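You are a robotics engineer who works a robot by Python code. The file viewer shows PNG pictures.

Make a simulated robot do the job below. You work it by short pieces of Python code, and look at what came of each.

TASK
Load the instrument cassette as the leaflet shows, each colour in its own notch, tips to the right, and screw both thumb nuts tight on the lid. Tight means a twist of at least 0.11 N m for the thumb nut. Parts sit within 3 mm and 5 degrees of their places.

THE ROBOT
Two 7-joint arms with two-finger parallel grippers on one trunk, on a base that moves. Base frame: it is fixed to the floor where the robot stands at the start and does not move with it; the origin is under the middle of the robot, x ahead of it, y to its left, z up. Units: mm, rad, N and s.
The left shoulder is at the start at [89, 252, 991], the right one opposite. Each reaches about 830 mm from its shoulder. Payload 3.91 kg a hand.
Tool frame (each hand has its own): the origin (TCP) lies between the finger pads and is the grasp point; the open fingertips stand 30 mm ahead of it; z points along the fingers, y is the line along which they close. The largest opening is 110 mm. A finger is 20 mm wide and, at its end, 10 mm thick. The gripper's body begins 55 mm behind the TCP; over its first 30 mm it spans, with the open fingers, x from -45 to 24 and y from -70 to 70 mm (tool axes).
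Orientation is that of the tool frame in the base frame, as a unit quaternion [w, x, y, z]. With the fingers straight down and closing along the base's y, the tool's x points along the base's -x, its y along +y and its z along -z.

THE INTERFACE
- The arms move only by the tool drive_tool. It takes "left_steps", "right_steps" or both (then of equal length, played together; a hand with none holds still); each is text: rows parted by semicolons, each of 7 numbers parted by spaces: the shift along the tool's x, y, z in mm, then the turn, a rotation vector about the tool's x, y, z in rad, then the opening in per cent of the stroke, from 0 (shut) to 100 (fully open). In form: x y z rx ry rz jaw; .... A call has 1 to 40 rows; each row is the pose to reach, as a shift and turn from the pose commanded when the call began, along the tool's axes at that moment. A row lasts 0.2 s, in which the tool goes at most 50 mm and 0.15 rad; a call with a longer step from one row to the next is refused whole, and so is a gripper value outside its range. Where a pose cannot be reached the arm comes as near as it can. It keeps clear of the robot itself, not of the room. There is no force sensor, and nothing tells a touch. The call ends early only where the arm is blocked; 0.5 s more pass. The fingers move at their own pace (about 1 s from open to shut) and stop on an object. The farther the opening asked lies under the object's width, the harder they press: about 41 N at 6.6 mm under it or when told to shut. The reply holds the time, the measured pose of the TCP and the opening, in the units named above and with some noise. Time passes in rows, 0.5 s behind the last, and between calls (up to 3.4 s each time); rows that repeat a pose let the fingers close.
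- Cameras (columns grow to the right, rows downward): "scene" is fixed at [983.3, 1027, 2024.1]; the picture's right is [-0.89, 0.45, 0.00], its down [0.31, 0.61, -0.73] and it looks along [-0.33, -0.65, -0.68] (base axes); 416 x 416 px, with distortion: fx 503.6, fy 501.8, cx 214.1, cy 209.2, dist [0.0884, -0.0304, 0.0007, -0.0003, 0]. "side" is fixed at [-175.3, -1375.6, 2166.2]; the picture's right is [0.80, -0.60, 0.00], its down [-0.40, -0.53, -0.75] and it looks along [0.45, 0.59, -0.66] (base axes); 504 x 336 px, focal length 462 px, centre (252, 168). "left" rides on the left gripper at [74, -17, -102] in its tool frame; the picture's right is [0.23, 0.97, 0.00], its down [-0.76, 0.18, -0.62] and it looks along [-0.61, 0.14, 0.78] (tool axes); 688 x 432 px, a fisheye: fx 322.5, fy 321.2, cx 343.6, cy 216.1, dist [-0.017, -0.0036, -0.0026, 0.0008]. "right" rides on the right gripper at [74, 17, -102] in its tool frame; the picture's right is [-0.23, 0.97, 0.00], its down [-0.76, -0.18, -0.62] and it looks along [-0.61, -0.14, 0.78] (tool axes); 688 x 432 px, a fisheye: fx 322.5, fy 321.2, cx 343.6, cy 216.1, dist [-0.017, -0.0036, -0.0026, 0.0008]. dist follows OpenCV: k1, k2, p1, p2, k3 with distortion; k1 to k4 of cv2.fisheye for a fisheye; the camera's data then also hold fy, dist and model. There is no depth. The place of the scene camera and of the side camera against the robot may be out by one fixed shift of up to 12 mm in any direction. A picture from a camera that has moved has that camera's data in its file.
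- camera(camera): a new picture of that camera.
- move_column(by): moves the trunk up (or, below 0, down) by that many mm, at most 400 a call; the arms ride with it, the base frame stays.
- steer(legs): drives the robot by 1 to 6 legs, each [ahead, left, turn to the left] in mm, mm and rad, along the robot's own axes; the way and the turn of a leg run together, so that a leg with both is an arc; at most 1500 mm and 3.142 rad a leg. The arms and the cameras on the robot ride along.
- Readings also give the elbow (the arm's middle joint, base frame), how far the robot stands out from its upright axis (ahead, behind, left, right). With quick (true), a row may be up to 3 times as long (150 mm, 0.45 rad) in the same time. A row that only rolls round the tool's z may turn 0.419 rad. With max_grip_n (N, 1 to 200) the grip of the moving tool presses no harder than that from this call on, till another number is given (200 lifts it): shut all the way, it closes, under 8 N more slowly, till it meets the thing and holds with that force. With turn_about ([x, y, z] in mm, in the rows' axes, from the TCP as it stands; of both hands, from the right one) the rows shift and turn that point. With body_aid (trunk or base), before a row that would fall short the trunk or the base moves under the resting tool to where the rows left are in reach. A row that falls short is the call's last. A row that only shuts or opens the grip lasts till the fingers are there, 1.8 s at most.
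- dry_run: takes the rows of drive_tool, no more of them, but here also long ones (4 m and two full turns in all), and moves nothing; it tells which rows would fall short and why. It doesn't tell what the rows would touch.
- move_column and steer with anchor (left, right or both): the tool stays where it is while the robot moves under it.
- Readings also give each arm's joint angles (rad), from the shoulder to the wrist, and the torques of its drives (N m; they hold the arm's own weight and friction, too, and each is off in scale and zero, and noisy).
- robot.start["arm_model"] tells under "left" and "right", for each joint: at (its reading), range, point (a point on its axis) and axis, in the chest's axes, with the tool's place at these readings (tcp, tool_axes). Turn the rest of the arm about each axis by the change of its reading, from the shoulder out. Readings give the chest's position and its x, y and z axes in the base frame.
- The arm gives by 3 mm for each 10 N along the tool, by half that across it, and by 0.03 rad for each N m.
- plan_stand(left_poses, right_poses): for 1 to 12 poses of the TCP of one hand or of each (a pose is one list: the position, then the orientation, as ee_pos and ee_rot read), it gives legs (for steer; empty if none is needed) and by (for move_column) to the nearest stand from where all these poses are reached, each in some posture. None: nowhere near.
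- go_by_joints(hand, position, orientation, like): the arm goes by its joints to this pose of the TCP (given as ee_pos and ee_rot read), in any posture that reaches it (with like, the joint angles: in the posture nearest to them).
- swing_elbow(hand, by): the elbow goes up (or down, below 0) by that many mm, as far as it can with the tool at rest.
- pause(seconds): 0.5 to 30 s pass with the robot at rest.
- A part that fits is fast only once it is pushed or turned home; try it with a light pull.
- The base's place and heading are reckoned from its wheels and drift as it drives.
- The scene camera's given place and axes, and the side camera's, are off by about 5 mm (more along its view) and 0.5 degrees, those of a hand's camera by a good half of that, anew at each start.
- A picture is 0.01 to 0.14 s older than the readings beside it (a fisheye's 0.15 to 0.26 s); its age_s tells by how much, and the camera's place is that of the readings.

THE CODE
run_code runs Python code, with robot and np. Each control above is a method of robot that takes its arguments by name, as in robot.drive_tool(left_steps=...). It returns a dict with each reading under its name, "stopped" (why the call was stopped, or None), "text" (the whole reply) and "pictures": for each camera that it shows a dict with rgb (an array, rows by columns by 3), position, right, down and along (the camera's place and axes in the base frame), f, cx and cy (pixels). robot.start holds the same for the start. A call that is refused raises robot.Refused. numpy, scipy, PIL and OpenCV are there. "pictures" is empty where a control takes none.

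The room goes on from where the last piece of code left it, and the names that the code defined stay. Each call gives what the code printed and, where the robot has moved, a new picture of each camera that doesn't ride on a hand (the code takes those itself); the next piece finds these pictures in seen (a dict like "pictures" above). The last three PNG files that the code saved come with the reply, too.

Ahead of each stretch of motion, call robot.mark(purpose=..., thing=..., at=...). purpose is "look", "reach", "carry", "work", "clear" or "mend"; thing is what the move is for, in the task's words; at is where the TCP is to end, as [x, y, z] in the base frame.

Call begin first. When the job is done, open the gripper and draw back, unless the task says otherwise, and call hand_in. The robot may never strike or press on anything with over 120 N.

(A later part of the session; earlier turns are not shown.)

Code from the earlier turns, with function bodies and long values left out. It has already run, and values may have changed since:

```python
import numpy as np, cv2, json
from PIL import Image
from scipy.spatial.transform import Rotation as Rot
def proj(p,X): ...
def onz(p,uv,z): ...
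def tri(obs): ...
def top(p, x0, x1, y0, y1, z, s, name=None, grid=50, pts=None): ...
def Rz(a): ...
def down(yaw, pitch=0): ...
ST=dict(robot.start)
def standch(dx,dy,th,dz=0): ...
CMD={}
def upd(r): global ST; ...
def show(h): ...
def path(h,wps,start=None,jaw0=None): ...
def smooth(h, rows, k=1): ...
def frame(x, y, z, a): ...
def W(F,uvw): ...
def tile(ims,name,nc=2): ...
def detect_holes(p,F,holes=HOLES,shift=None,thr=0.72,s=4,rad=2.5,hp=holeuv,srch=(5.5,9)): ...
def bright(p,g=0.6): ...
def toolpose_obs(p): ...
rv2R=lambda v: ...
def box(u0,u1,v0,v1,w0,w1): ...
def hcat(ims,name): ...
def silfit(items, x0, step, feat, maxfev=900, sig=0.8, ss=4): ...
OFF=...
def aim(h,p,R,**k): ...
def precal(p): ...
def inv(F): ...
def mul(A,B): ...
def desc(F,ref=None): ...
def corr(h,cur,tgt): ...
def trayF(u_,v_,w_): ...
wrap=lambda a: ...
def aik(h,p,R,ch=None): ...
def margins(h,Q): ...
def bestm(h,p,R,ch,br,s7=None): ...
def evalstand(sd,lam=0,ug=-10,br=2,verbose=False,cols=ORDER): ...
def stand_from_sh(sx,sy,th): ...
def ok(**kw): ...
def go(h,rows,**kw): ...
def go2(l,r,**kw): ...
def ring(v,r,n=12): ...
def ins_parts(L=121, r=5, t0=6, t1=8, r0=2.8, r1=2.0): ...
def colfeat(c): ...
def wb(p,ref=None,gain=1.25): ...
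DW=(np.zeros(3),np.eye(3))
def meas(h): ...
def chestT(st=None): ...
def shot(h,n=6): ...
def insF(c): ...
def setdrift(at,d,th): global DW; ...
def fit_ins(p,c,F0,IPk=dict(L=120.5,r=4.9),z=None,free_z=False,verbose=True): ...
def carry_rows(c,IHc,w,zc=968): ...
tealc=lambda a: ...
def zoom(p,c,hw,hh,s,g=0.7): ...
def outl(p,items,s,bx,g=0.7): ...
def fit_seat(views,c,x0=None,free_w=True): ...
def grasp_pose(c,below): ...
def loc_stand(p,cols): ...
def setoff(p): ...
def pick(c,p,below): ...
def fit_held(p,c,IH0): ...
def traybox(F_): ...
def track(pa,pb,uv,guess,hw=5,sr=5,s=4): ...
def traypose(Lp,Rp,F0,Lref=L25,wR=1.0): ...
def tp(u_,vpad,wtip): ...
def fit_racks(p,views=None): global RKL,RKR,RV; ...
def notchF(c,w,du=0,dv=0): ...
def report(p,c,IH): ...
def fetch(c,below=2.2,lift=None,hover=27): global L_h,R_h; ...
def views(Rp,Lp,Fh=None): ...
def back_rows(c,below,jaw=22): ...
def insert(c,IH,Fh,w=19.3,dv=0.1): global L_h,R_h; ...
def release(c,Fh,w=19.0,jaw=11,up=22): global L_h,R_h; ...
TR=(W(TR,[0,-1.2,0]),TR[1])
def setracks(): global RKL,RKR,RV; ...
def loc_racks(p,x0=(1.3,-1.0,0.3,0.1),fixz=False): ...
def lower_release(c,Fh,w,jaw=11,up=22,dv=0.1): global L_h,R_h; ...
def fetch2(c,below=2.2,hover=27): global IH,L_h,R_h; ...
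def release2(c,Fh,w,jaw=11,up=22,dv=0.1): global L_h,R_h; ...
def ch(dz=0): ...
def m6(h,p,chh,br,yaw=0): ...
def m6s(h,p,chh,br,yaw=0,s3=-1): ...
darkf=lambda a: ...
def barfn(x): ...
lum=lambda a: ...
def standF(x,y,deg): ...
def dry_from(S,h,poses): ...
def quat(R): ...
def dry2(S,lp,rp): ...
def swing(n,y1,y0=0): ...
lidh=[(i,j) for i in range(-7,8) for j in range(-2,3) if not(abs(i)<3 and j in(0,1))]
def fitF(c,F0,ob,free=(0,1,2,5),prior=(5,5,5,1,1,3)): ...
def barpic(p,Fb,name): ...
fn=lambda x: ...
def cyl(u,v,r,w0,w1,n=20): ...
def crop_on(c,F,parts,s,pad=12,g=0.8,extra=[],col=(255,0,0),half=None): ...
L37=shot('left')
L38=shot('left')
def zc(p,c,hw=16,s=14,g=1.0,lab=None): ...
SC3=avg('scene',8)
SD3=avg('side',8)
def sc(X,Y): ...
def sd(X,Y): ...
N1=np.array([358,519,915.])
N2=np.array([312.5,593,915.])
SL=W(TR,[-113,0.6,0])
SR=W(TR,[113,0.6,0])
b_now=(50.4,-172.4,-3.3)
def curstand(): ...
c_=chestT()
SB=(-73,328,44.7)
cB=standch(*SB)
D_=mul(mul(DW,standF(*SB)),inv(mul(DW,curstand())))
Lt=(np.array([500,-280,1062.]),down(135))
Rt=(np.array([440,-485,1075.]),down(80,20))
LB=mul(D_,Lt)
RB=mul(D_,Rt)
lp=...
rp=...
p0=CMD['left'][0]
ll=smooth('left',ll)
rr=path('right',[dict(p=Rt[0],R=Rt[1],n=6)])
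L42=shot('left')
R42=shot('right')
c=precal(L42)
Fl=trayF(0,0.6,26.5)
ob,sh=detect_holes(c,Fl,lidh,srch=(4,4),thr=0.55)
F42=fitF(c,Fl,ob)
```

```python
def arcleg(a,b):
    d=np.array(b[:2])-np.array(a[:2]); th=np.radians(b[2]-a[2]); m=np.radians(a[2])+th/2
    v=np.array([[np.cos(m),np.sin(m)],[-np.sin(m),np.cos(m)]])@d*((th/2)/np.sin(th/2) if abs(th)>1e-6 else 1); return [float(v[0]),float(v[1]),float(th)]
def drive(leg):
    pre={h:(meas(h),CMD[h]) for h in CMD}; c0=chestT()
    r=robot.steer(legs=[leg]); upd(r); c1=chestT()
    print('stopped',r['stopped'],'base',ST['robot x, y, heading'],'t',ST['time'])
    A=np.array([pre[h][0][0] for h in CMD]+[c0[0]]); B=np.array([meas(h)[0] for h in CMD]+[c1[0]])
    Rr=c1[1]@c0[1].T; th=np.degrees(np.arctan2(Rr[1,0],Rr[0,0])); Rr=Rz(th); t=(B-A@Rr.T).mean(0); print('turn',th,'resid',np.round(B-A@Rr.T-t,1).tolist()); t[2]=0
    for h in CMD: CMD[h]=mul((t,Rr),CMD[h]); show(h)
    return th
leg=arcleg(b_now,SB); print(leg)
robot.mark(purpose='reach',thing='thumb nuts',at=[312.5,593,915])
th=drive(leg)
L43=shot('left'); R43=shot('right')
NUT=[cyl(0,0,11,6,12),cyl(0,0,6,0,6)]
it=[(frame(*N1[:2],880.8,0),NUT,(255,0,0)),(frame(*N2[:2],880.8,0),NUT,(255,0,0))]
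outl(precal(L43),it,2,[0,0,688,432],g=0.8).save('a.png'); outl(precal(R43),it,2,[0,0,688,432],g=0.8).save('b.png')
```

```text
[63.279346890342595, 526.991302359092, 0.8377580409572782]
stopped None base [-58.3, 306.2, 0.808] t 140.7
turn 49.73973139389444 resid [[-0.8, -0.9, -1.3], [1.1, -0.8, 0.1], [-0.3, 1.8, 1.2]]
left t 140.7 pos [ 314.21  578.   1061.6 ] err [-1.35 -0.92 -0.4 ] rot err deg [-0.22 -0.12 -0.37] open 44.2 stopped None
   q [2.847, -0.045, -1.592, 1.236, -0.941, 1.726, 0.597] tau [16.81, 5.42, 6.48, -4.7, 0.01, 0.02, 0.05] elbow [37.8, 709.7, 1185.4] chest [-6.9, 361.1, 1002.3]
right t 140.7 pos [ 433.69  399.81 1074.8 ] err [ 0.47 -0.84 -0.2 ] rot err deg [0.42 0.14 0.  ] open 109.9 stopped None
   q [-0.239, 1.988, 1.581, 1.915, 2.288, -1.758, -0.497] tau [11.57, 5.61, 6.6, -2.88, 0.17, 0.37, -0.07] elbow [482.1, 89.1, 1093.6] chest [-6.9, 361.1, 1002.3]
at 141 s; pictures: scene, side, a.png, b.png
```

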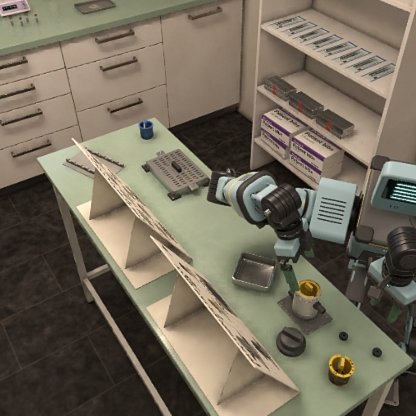

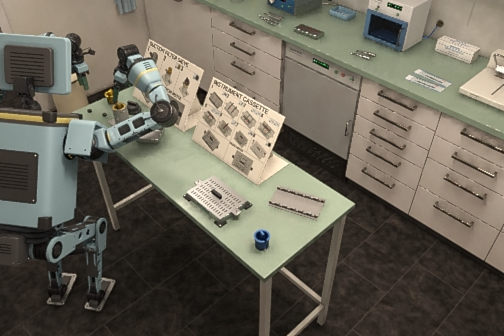

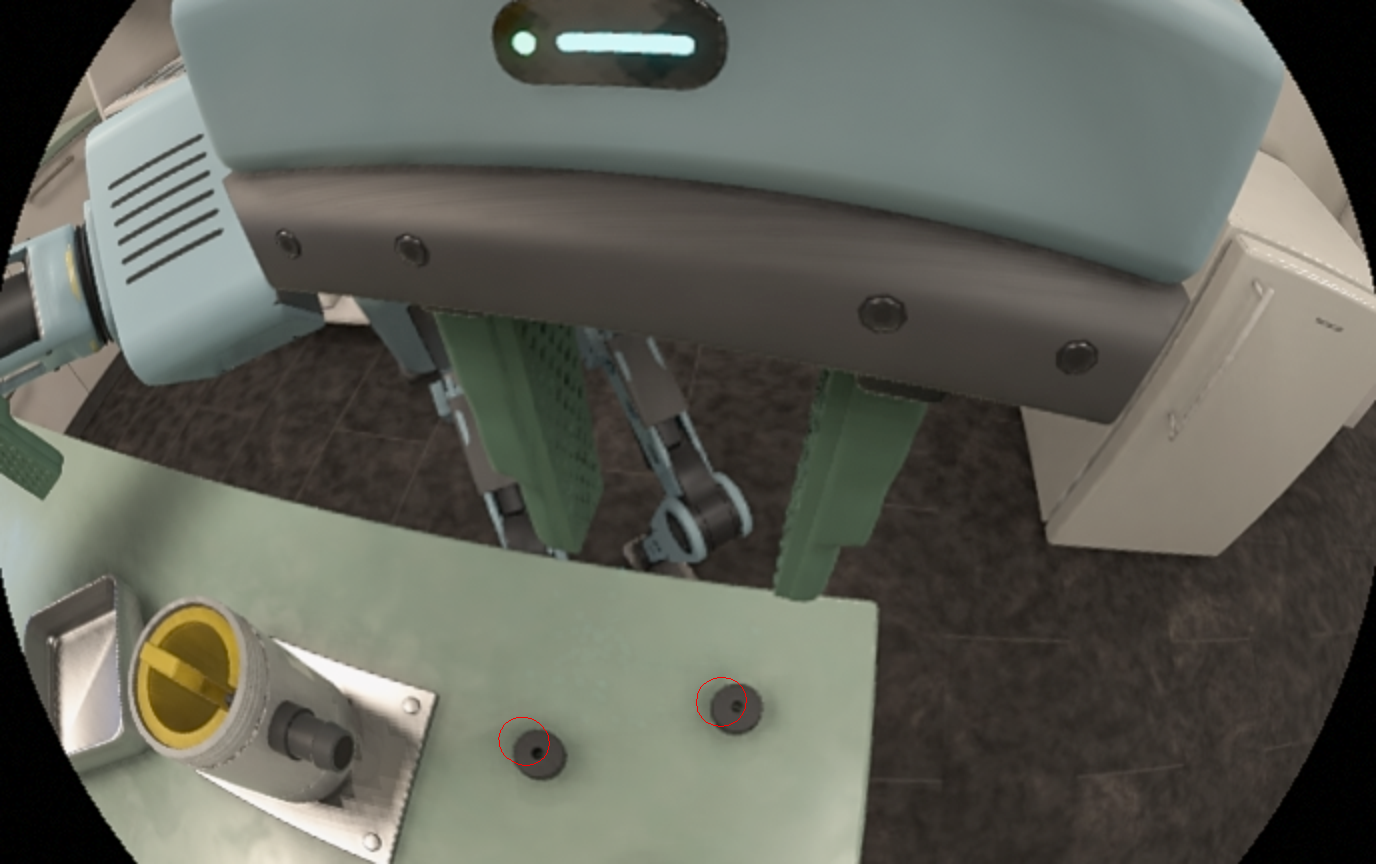

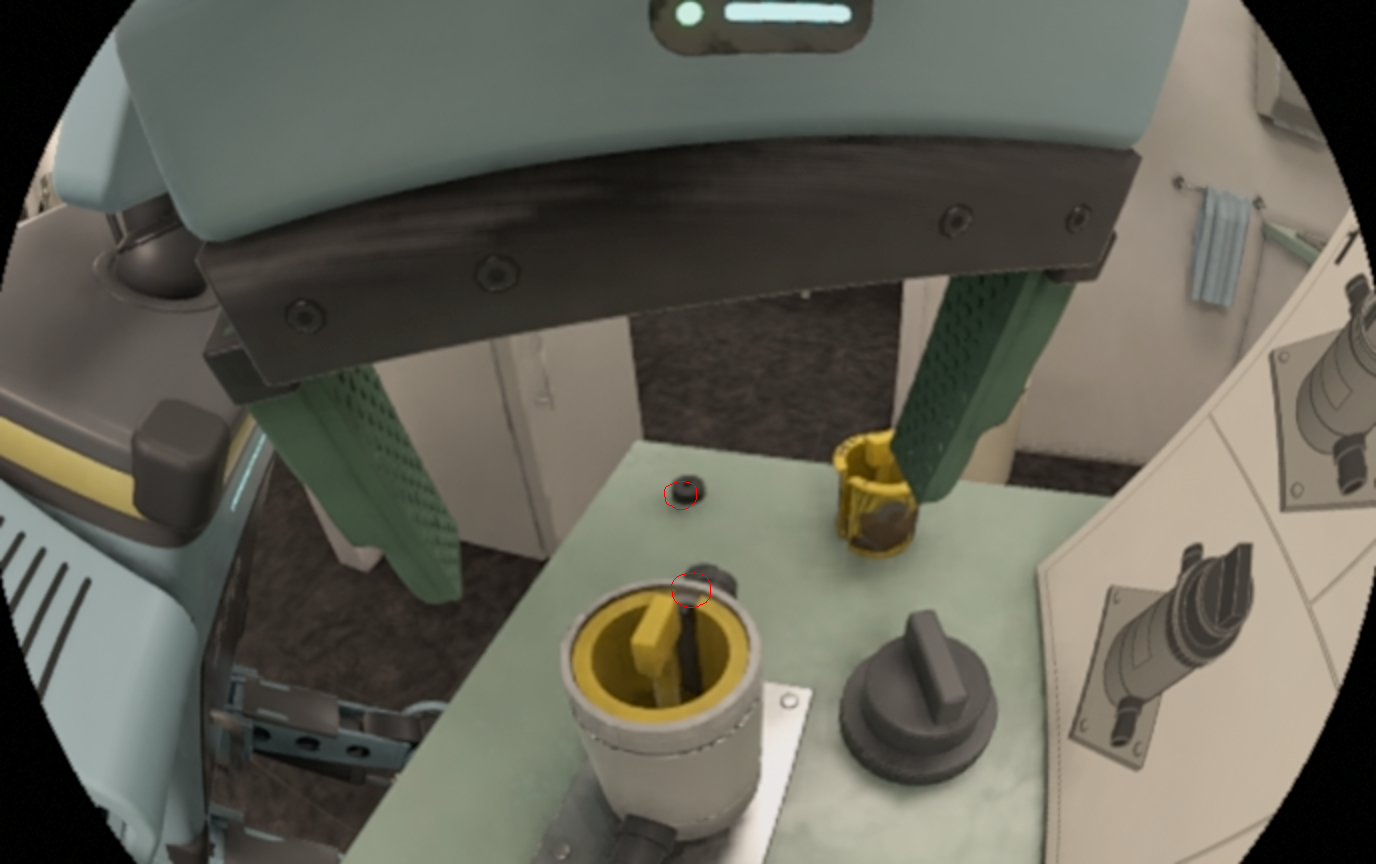

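```python
def up2(X,Y): return np.array([688-X/2-.5,432-Y/2-.5])
cl,cr=precal(L43),precal(R43)
print('n2 top',tri([(cl,up2(737,707)),(cr,up2(688,486))]))
print('filter rim centre',tri([(cl,up2(189,680)),(cr,up2(661,655))]),'handle top',tri([(cl,up2(160,662)),(cr,up2(655,632))]))
print('corner',tri([(cl,up2(877,603)),(cr,up2(638,440))]))
print('spout',tri([(cl,up2(341,752)),(cr,up2(712,578))]))
def nutparts(R=11,H=12,h=6,r=6): return [cyl(0,0,R,h,H,28),cyl(0,0,r,0,h)]
nf=lambda x:(frame(x[0],x[1],880.8,0),nutparts(x[2],x[3],x[4]))
p=onz(cl,up2(737,707),893); x2=silfit([(cl,nf),(cr,nf)],[p[0],p[1],11,12,5],[.8,.8,.4,1,1],lum,maxfev=400); print(x2)
p=onz(cl,up2(540,754),893); x1=silfit([(cl,lambda x:nf(list(x)+list(x2[3:])))],[p[0],p[1],11],[.8,.8,.4],lum,maxfev=300); print(x1)
tile([crop_on(cl,*nf(x2),10,half=22,g=0.5),crop_on(cr,*nf(x2),10,half=22,g=0.5),crop_on(cl,*nf(list(x1)+list(x2[3:])),10,half=22,g=0.5)]+[zoom(L38,(688-1305/2,432-440/2),22,22,10),zoom(L37,(688-1258/2,432-490/2),22,22,10),zoom(R43,proj(cr,W(nf(x2)[0],[0,0,6]))[0],22,22,10,g=0.4)],'a.png',3)
```

```text
n2 top (array([313.78, 600.25, 892.03]), [0.4, 0.4])
filter rim centre (array([406.57, 416.47, 976.26]), [0.4, 0.4]) handle top (array([407.23, 413.84, 991.55]), [0.0, 0.0])
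corner (array([242.42, 652.4 , 880.05]), [0.4, 0.4])
spout (array([395.96, 476.63, 952.82]), [1.5, 1.5])
[313.8  600.28  11.22  11.84   3.86]
[361.13 527.48  11.21]
at 141 s; pictures: a.png
```

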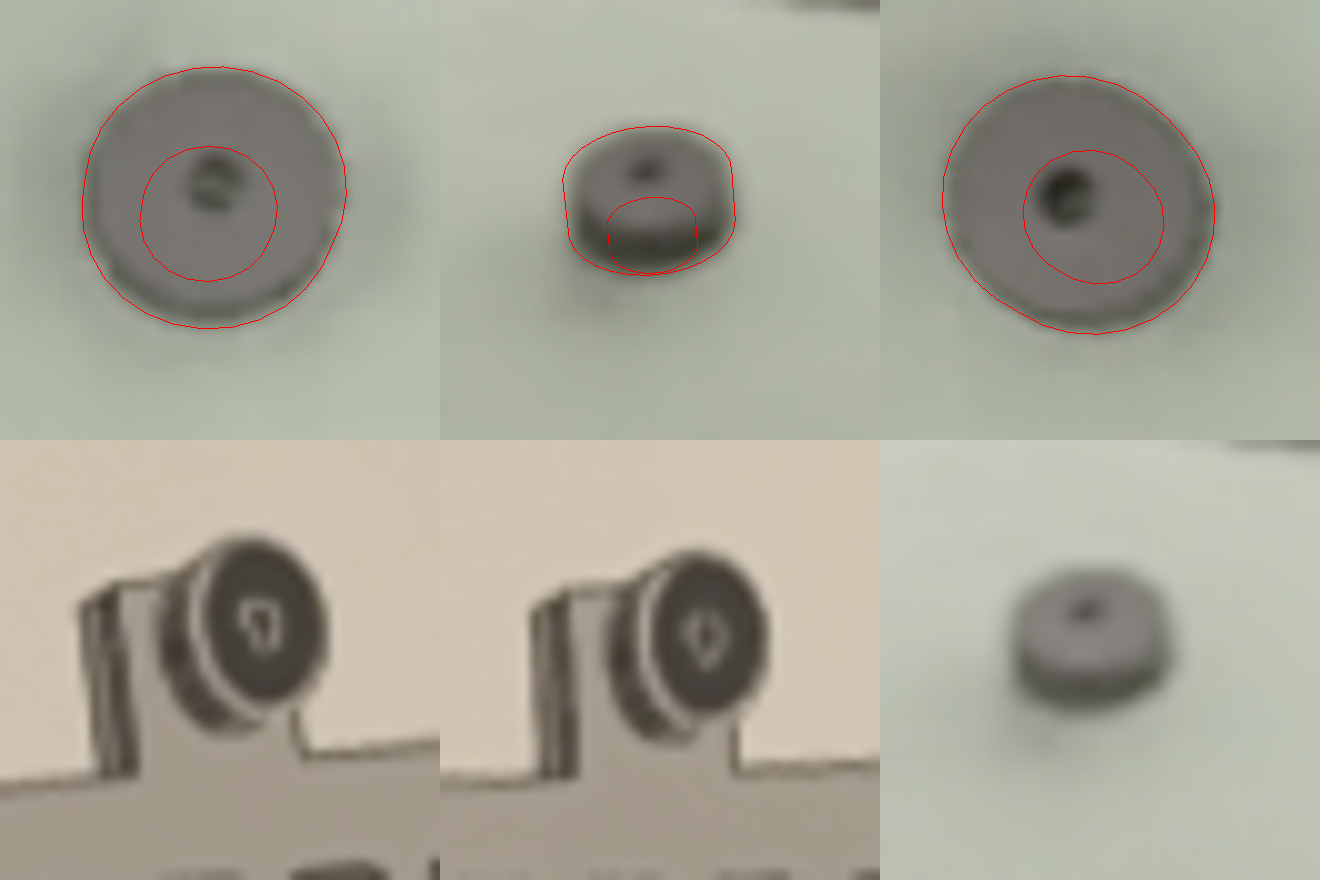

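```python
NUT=nutparts(11,11.8,3.5,7)
def yawof(R): return np.degrees(np.arctan2(-R[1,0],-R[0,0]))
print(yawof(CMD['left'][1]),yawof(CMD['right'][1]))
N2=np.array([313.8,600.3,880.8]); N1=np.array([361.1,527.5,880.8])
T=toolpose_obs(L43); OFF['left']=(np.array([0,0,0.8]),np.radians([0,0,-0.3]))
GZ=33.0
e=aim('left',N2+[0,0,GZ+22],down(243))
ll=path('left',[dict(p=e['p']+[0,0,14],R=down(238),n=7,jaw=35),dict(p=e['p'],R=e['R'],n=1,jaw=33)]); ll=smooth('left',ll); ll+=[ll[-1]]*2
rr=path('right',[dict(p=[425,410,1072],R=down(182,6),n=8,jaw=60)])
robot.mark(purpose='reach',thing='thumb nut',at=[float(v) for v in N2+[0,0,GZ]])
go2(ll,rr)
def fitnut(p,N,z=None,R0=11.1):
    c=precal(p); nf=lambda x:(frame(x[0],x[1],N[2],0),nutparts(x[2],11.8,3.5,7))
    x=silfit([(c,nf)],[N[0],N[1],R0],[.8,.8,.3],lum,maxfev=300); Fn=nf(x)[0]; print('nut',x,'in tool',mul(inv(toolpose_obs(p)),Fn)[0]); return Fn,crop_on(c,*nf(x),6,half=60,g=0.6)
L44=shot('left'); Fn,im=fitnut(L44,N2); im.save('a.png')
```

```text
-175.26026860610557 129.73973139389446
left t 142.7 pos [313.85 601.61 934.5 ] err [ 0.05  1.31 -0.5 ] rot err deg [-0.2  -0.12 -0.38] open 36.3 stopped None
   q [2.681, 0.037, -1.728, 1.496, -1.082, 1.482, 1.693] tau [17.5, 4.12, 7.71, -4.37, -0.01, 0.04, -0.02] elbow [40.4, 751.5, 1141.2] chest [-7.1, 361.6, 1002.2]
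right t 142.7 pos [ 424.15  410.27 1071.1 ] err [-0.85  0.27 -0.9 ] rot err deg [ 0.13 -0.03  0.19] open 65.8 stopped None
   q [-0.126, 2.171, 1.412, 1.868, 2.281, -1.897, -1.37] tau [12.25, 4.79, 6.93, -3.27, 0.03, 0.01, -0.04] elbow [477.4, 128.3, 1141.1] chest [-7.1, 361.6, 1002.2]
nut [313.6  603.6   11.03] in tool [ 2.57 -1.77 53.53]
at 143 s; pictures: scene, side, a.png
```

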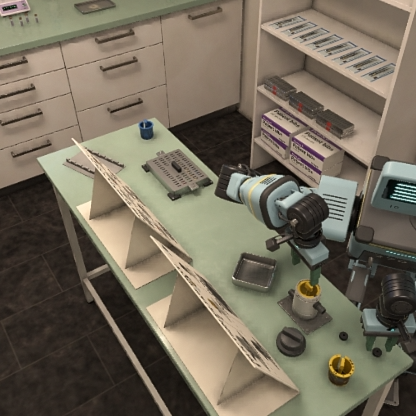

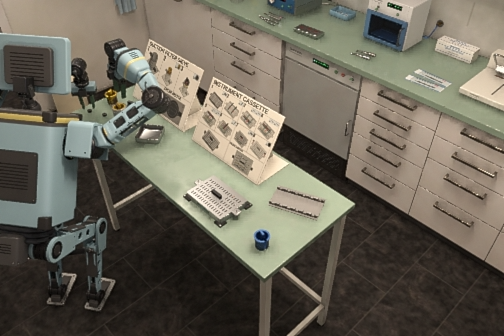

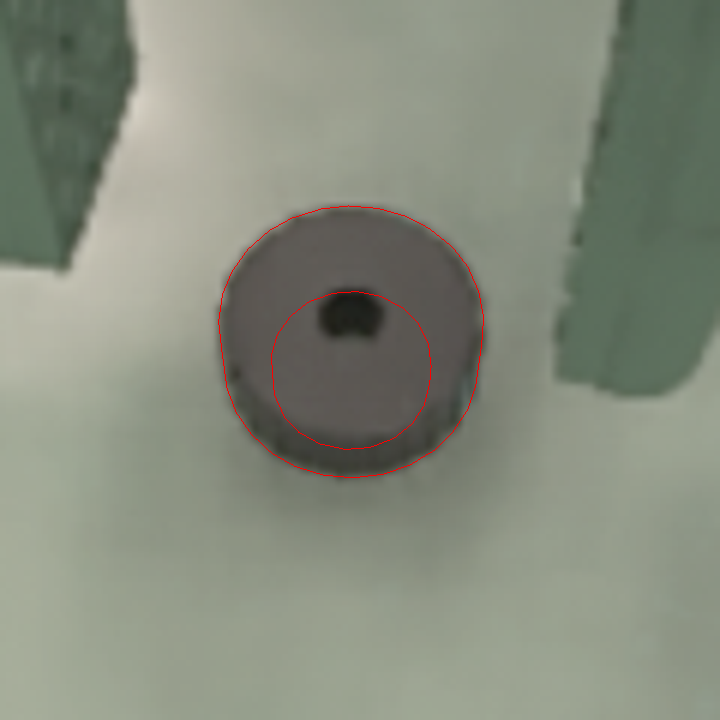

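```python
def holec(p,Fn,H=11.6):
    c=precal(p); uv=proj(c,W(Fn,[0,0,H]))[0]; g=p['rgb'].astype(float).mean(-1); x0,y0=np.round(uv).astype(int); w=g[y0-9:y0+10,x0-9:x0+10]
    bg=np.percentile(w,70); m=np.clip((bg-w)/(bg-w.min())-0.3,0,0.4); yy,xx=np.mgrid[-9:10,-9:10]; m*=(xx**2+yy**2<=64); q=np.array([x0+(m*xx).sum()/m.sum(),y0+(m*yy).sum()/m.sum()])
    X=onz(c,q,Fn[0][2]+H); print('hole px',q,'model px',uv,'in tool',mul(inv(toolpose_obs(p)),(X,np.eye(3)))[0]); return X
X=holec(L44,Fn)
N2=np.r_[0.5*(X[:2]+Fn[0][:2]),880.8]
c1=corr('left',toolpose_obs(L44),(N2+[0,0,GZ],down(243)))
go('left',path('left',[dict(p=c1[0],R=c1[1],n=2,hold=1),dict(jaw=0,n=1)]),max_grip_n=25)
L45=shot('left'); Fn,im=fitnut(L45,N2); im.save('a.png'); X=holec(L45,Fn)
```

```text
hole px [342.97 146.13] model px [342.97 145.02] in tool [ 1.94 -1.6  41.93]
left t 144.4 pos [311.76 603.02 913.8 ] err [-1.62  0.09 -0.66] rot err deg [-0.39  0.07 -0.68] open 20.9 stopped None
   q [2.651, 0.045, -1.751, 1.527, -1.112, 1.445, 1.705] tau [17.58, 3.36, 8.25, -3.97, 0.07, 0.05, -0.01] elbow [39.7, 755.3, 1127.2] chest [-6.2, 361.0, 1000.3]
nut [311.81 602.45  11.07] in tool [-0.01 -0.07 32.77]
hole px [345.28 172.02] model px [345.2 171.1] in tool [-0.51  0.09 21.18]
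at 144 s; pictures: scene, side, a.png
```

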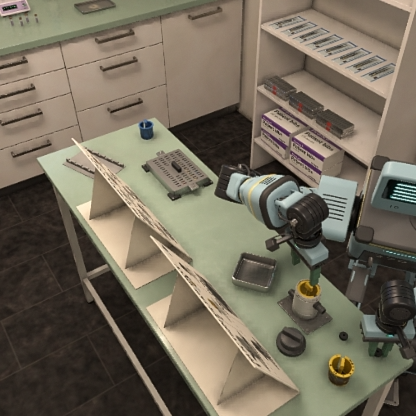

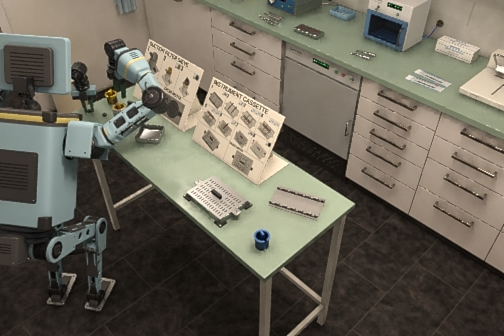

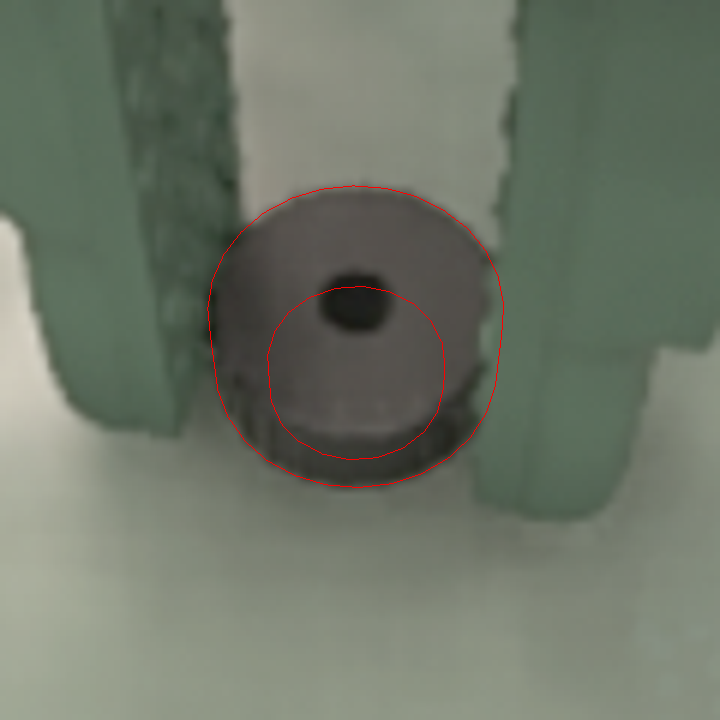

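```python
Tg=(N1+[0,0,GZ],down(285)); body=[box(-45,24,-70,70,-85,-55)]
SP=[(frame(407,415,880.8,0),[cyl(0,0,33,0,96)],(0,0,255))]
R45=shot('right')
ims=[outl(precal(p),[(Tg,body,(255,0,0)),(Tg,[box(-10,10,-35,35,-55,30)],(255,255,0))]+SP,2,[0,0,688,432],g=0.7) for p in(L45,R45)]
ims[0].save('a.png'); ims[1].save('b.png')
```

```text
at 144 s; pictures: a.png, b.png
```

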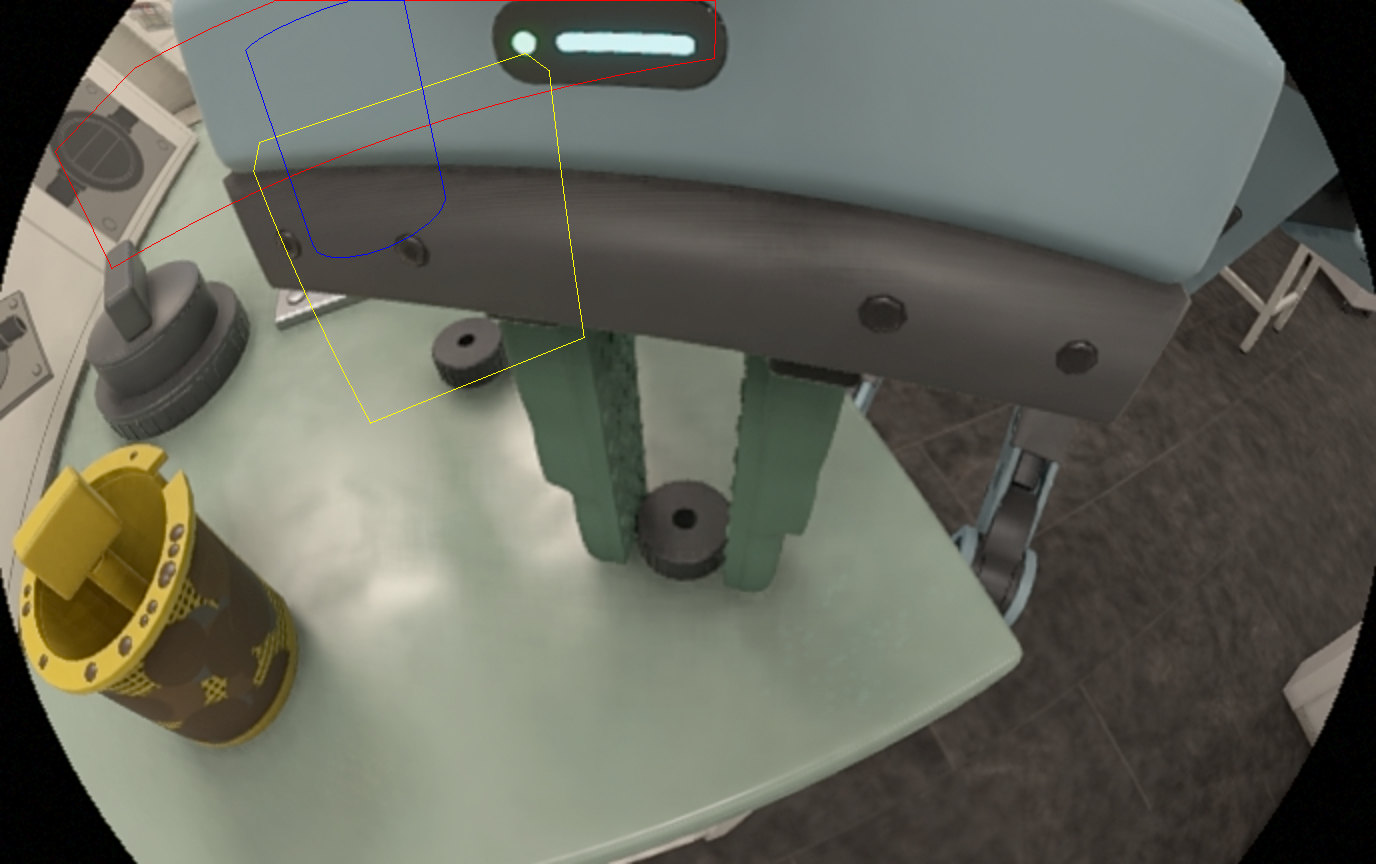

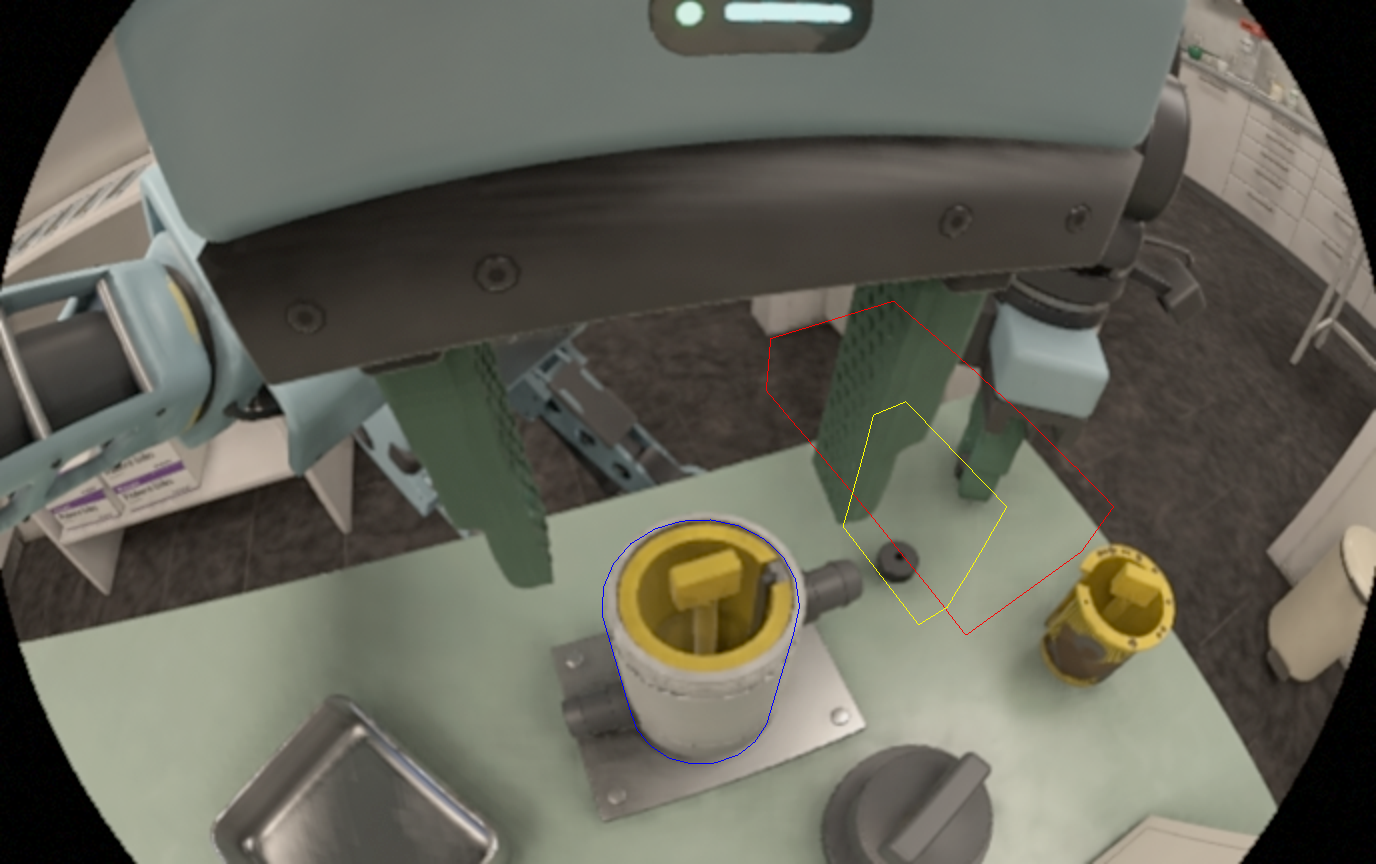

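```python
c45=precal(R45)
print('spout end',tri([(cl,up2(341,752)),(c45,up2(858,579))]))
print('sieve handle',tri([(precal(L45),up2(50,510)),(c45,up2(1138,572))]),'rim',tri([(precal(L45),up2(105,570)),(c45,up2(1128,597))]))
print('n1',tri([(cl,up2(537,753)),(c45,up2(899,556)),(precal(L45),up2(466,340))]))
for X in([398,474,945],[436,603,955]): print(mul(inv(Tg),(np.array(X,float),np.eye(3)))[0])
```

```text
spout end (array([398.23, 477.97, 952.85]), [1.1, 1.1])
sieve handle (array([433.86, 612.1 , 949.77]), [1.3, 1.3]) rim (array([436.17, 614.62, 930.57]), [0.7, 0.7])
n1 (array([360.49, 527.83, 892.57]), [0.9, 0.6, 0.7])
[-61.23  21.8  -31.2 ]
[ 53.54  91.89 -41.2 ]
at 144 s; pictures: none, as the robot has not moved
```

```python
N1=np.array([360.7,527.8,880.8]); b_now=(-65,308,46.4)
pl=CMD['left'][0]; LP=np.array([185,648,1060.])
ll=path('left',[dict(p=pl+[0,0,22],n=1),dict(p=pl+[-25,10,75],R=down(255),n=2),dict(p=LP,R=down(287),n=5)]); ll=smooth('left',ll)
OFF['right']=(np.array([-0.3,0,-0.5]),np.radians([0,0,0.1]))
e=aim('right',N1+[0,0,GZ+24],down(285))
rr=path('right',[dict(p=[405,440,1072],R=down(218,2),n=5,jaw=48),dict(p=[366,520,1040],R=down(264),n=6,jaw=36),dict(p=e['p']+[-3,4,40],R=down(284),n=3,jaw=33),dict(p=e['p'],R=e['R'],n=2)]); rr=smooth('right',rr); rr+=[rr[-1]]*2
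for r_ in rr: print(np.round(r_[0]),round(yawof(r_[1])%360),end='; ')
robot.mark(purpose='reach',thing='thumb nut',at=[float(v) for v in N1+[0,0,GZ]])
go2(ll,rr)
R46=shot('right'); Fn,im=fitnut(R46,N1); X=holec(R46,Fn)
L46=shot('left'); hcat([im,zoom(L46,(345,165),60,60,6,g=0.6)],'a.png')
```

```text
[ 421.  416. 1072.] 189; [ 417.  422. 1072.] 196; [ 413.  428. 1072.] 204; [ 409.  434. 1072.] 211; [ 404.  442. 1071.] 218; [ 398.  453. 1067.] 226; [ 392.  467. 1061.] 233; [ 386.  480. 1056.] 241; [ 379.  493. 1051.] 249; [ 372.  507. 1045.] 256; [ 367.  518. 1036.] 264; [ 363.  524. 1019.] 271; [361. 528. 999.] 277; [359. 530. 978.] 284; [360. 530. 958.] 284; [361. 528. 938.] 285; [361. 528. 938.] 285; [361. 528. 938.] 285; left t 148.2 pos [ 182.61  647.76 1060.6 ] err [-2.39 -0.24  0.6 ] rot err deg [-0.04 -0.25 -0.5 ] open 20.9 stopped None
   q [2.869, 0.41, -1.543, 1.758, -0.913, 1.726, 2.464] tau [15.39, 1.19, 7.29, -5.35, 0.07, 0.06, 0.03] elbow [-82.7, 800.8, 1181.9] chest [-6.8, 361.3, 999.9]
right t 148.2 pos [360.53 529.34 937.6 ] err [-0.47  1.54 -0.7 ] rot err deg [ 0.57 -0.01 -0.28] open 35.9 stopped None
   q [-0.461, 2.463, 1.45, 2.002, 1.976, -1.576, -2.862] tau [16.44, 1.28, 7.91, -3.1, 0.07, -0.01, -0.05] elbow [494.9, 250.8, 1112.9] chest [-6.8, 361.3, 999.9]
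nut [359.76 531.4   11.01] in tool [ 0.58 -0.31 56.89]
hole px [341.63 156.2 ] model px [341.73 155.28] in tool [ 0.19 -0.46 45.28]
at 148 s; pictures: scene, side, a.png
```

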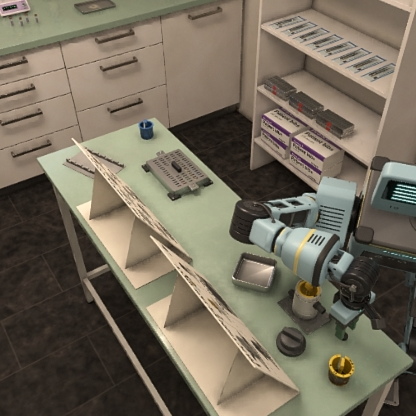

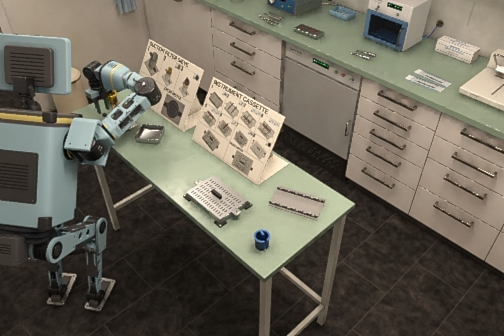

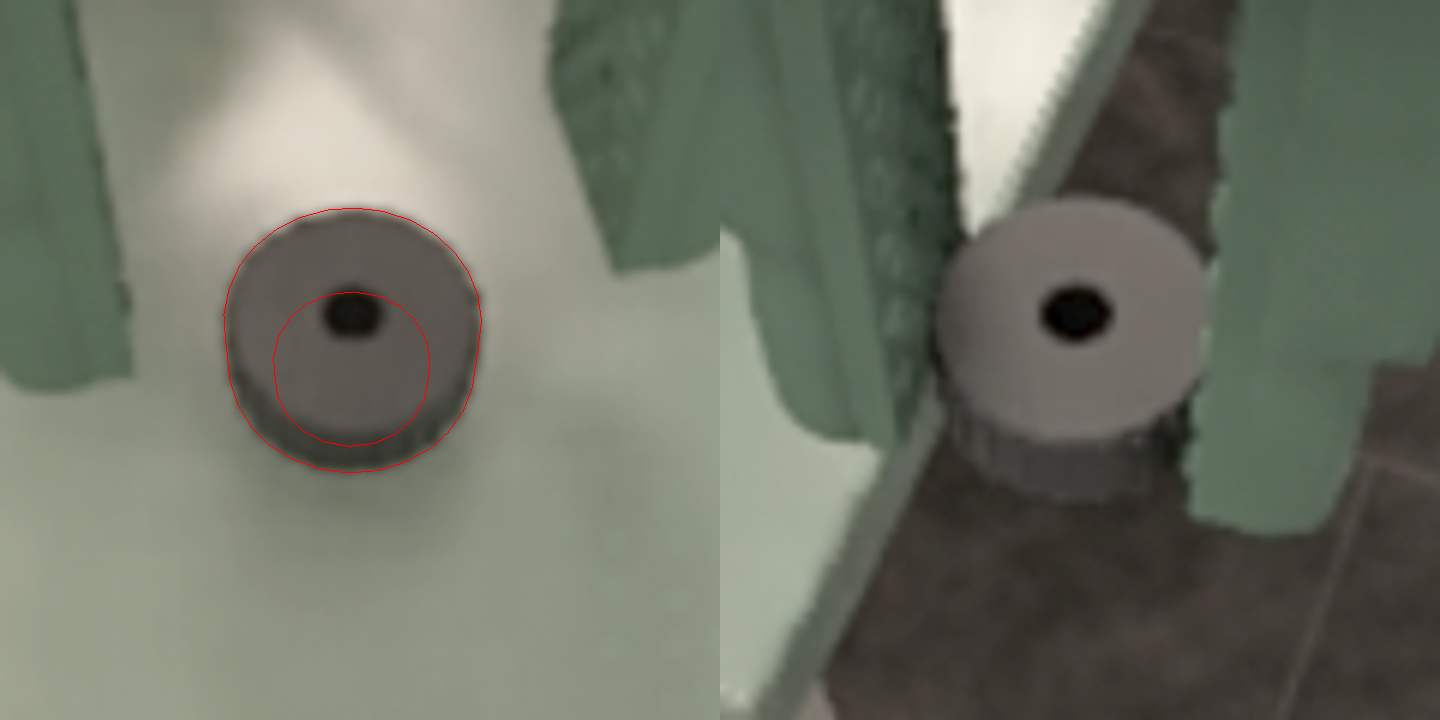

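```python
N1=np.r_[0.5*(X[:2]+Fn[0][:2]),880.8]
T46=toolpose_obs(R46); Rg=rv2R(0.6*Rot.from_matrix(down(284.7)@T46[1].T).as_rotvec())@T46[1]
c1=corr('right',T46,(N1+[0,0,GZ],Rg))
go('right',path('right',[dict(p=c1[0],R=c1[1],n=2,hold=1),dict(jaw=0,n=1)]),max_grip_n=25)
R47=shot('right'); Fn,im=fitnut(R47,N1); im.save('a.png'); X=holec(R47,Fn)
```

```text
right t 150.3 pos [358.83 529.05 915.4 ] err [-1.69  0.43  0.96] rot err deg [ 0.13 -0.1  -0.42] open 20.4 stopped None
   q [-0.487, 2.466, 1.415, 2.028, 1.937, -1.539, -2.845] tau [16.82, 1.32, 7.83, -2.57, -0.02, 0.05, -0.04] elbow [494.1, 253.0, 1106.1] chest [-6.7, 361.2, 999.8]
nut [358.68 529.83  10.96] in tool [ 0.31 -0.2  33.84]
hole px [342.38 180.51] model px [341.71 179.55] in tool [-0.3  -0.01 22.24]
at 150 s; pictures: scene, side, a.png
```

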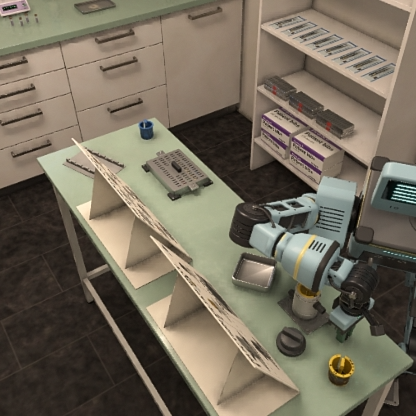

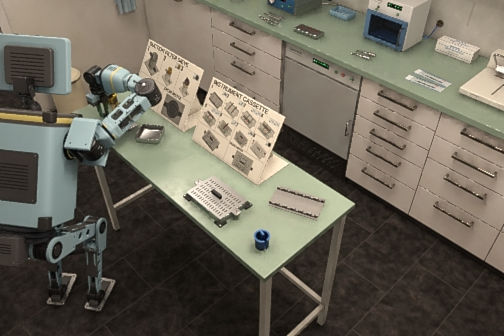

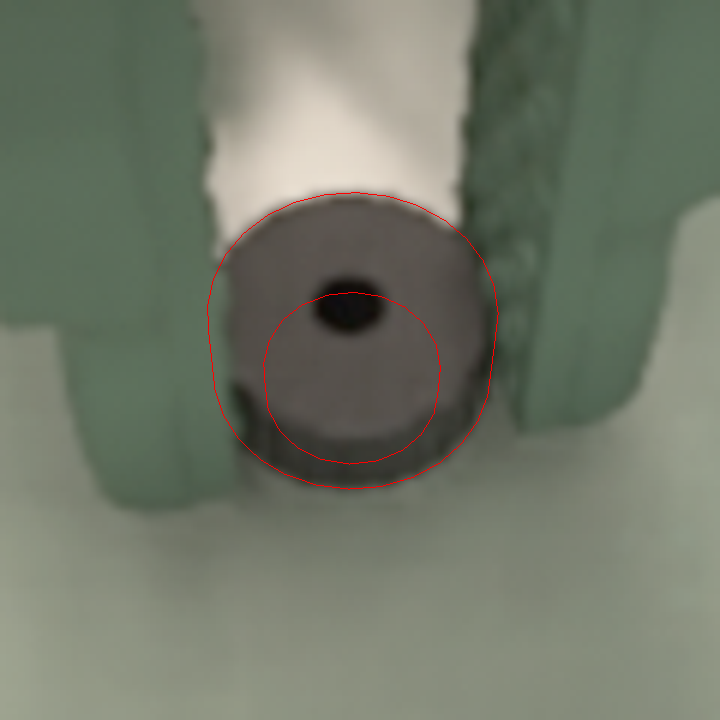

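```python
pr=CMD['right'][0]
robot.mark(purpose='carry',thing='thumb nuts',at=[float(SL[0]),float(SL[1]),950.])
rows=path('right',[dict(p=pr+[0,2,25],n=1),dict(p=pr+[0,2,105],n=2),dict(p=[367,514,1060],R=down(281),n=2)]); rows=smooth('right',rows)
go('right',rows)
cp,cR=chestT(); th0=np.degrees(np.arctan2(cR[1,0],cR[0,0])); b0=cp-Rz(th0)@[77.5,1.2,0]; Lp=meas('left')[0]
b1=SL+Rz(-47)@(b0-Lp); leg=arcleg((b0[0],b0[1],th0),(b1[0],b1[1],th0-47)); print(b0,th0,b1,leg)
drive(leg)
L48=shot('left'); R48=shot('right')
Fl=trayF(0,0.6,26.5); LIDP=[box(-100,100,-69.2,69.2,0,2),box(-124,124,-14,14,0,2)]
outl(precal(L48),[(Fl,LIDP,(255,0,0))],2,[0,0,688,432],g=0.8).save('a.png'); outl(precal(R48),[(Fl,LIDP,(255,0,0))],2,[0,0,688,432],g=0.8).save('b.png')
```

```text
right t 151.8 pos [ 366.65  515.4  1060.9 ] err [-0.35  1.4   0.9 ] rot err deg [ 0.25 -0.06 -0.05] open 20.4 stopped None
   q [-0.293, 2.492, 1.555, 1.794, 2.164, -1.808, -2.885] tau [15.7, 2.0, 6.72, -3.74, -0.03, -0.07, -0.1] elbow [471.9, 238.7, 1161.0] chest [-7.6, 359.1, 1003.9]
[ -58.54  303.89 1003.9 ] 46.080891372735934 [  46.95 -233.46  -56.5 ] [-112.04520452094579, -552.0098975911602, -0.8203047484373349]
stopped None base [57.1, -230.9, -0.021] t 157.2
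turn -47.58735957552639 resid [[1.0, 0.3, 0.8], [-1.2, -0.3, 0.2], [0.2, -0.0, -1.1]]
left t 157.2 pos [ 466.78 -175.39 1060.9 ] err [-0.81  1.88  0.9 ] rot err deg [-0.2  -0.11 -0.51] open 20.9 stopped None
   q [2.862, 0.412, -1.546, 1.763, -0.918, 1.719, 2.464] tau [14.79, 2.26, 7.25, -4.19, 0.04, -0.09, 0.05] elbow [403.4, 121.1, 1187.7] chest [128.4, -231.1, 1002.5]
right t 157.2 pos [ 490.98 -401.13 1060.8 ] err [-0.43  0.89  0.8 ] rot err deg [ 0.05 -0.1  -0.1 ] open 20.4 stopped None
   q [-0.293, 2.492, 1.555, 1.794, 2.164, -1.806, -2.885] tau [15.82, 1.72, 7.0, -3.83, -0.04, -0.1, -0.07] elbow [360.9, -666.4, 1162.8] chest [128.4, -231.1, 1002.5]
at 157 s; pictures: scene, side, a.png, b.png
```

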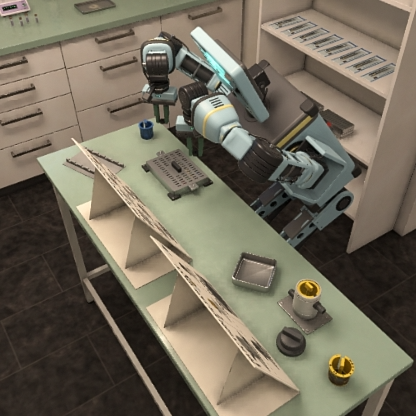

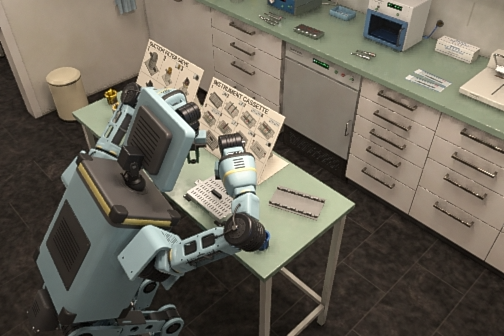

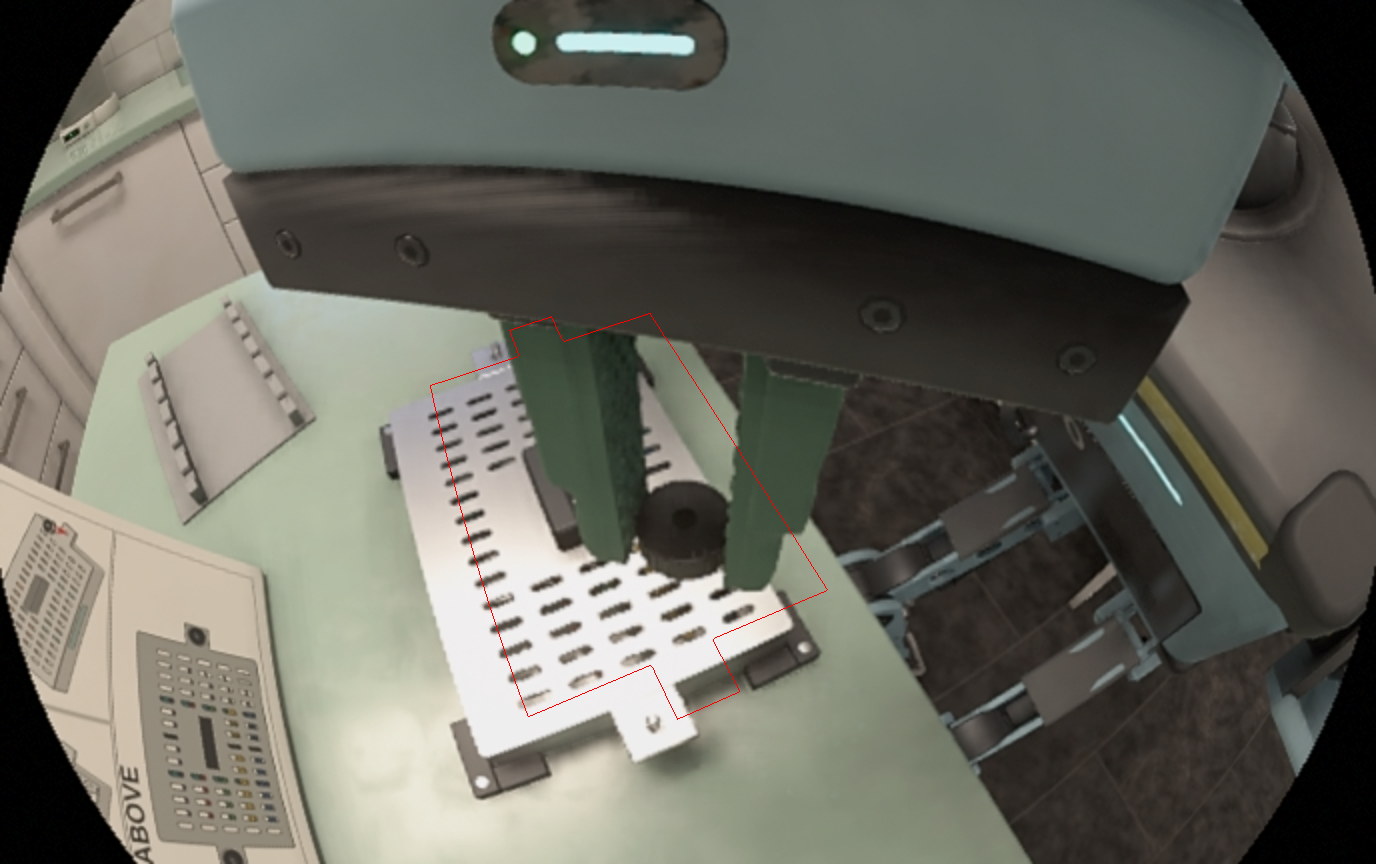

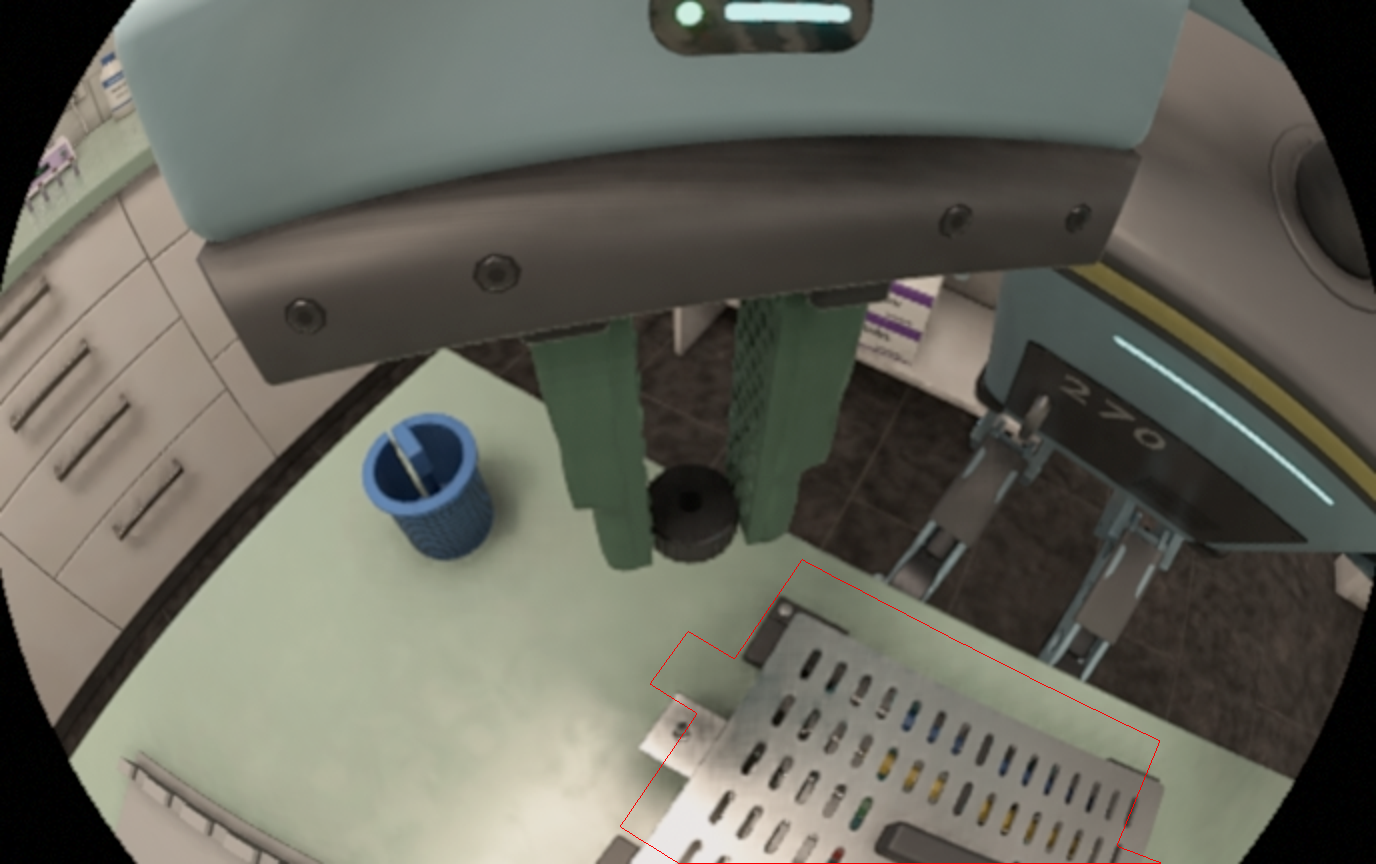

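```python
a=onz(precal(L48),up2(654,724),912); b=onz(precal(R48),up2(681,730),912); print(a,b,np.linalg.norm(a-b))
yw=np.degrees(np.arctan2((a-b)[1],(a-b)[0]))-90; Fc=frame(*(0.5*(a+b))[:2],880.8+26.5,yw); print(desc(Fc,Fl))
FF={}
for h,p in(('left',L48),('right',R48)):
    c=precal(p); ob,sh=detect_holes(c,Fc,lidh,srch=(3,3),thr=0.55); FF[h]=fitF(c,Fc,ob); print(h,FF[h][0],np.degrees(np.arctan2(FF[h][1][1,1],FF[h][1][0,1])))
ims=[]
for h,p,u in(('left',L48,-113),('right',R48,113)):
    ims.append(crop_on(precal(p),FF[h],[cyl(u,0,2.5,12,12.01),cyl(u,0,3.5,1.99,2),box(np.sign(u)*100,np.sign(u)*124,-14,14,1.99,2)],12,half=28,g=1.3))
hcat(ims,'a.png')
```

```text
[ 484.68 -162.95  912.  ] [ 512.69 -386.39  912.  ] 225.19049781642525
pos [-10.06  23.43  -0.01] rot [0.   0.   0.12]
fitF n 35 res 0.11 [0.29 0.49 1.05 0.76]
left [ 499.21 -274.9   908.35] 7.901375568831292
fitF n 35 res 0.25 [-1.13 -1.49  0.51  0.69]
right [ 497.06 -273.73  907.81] 7.831996517642851
at 157 s; pictures: a.png
```

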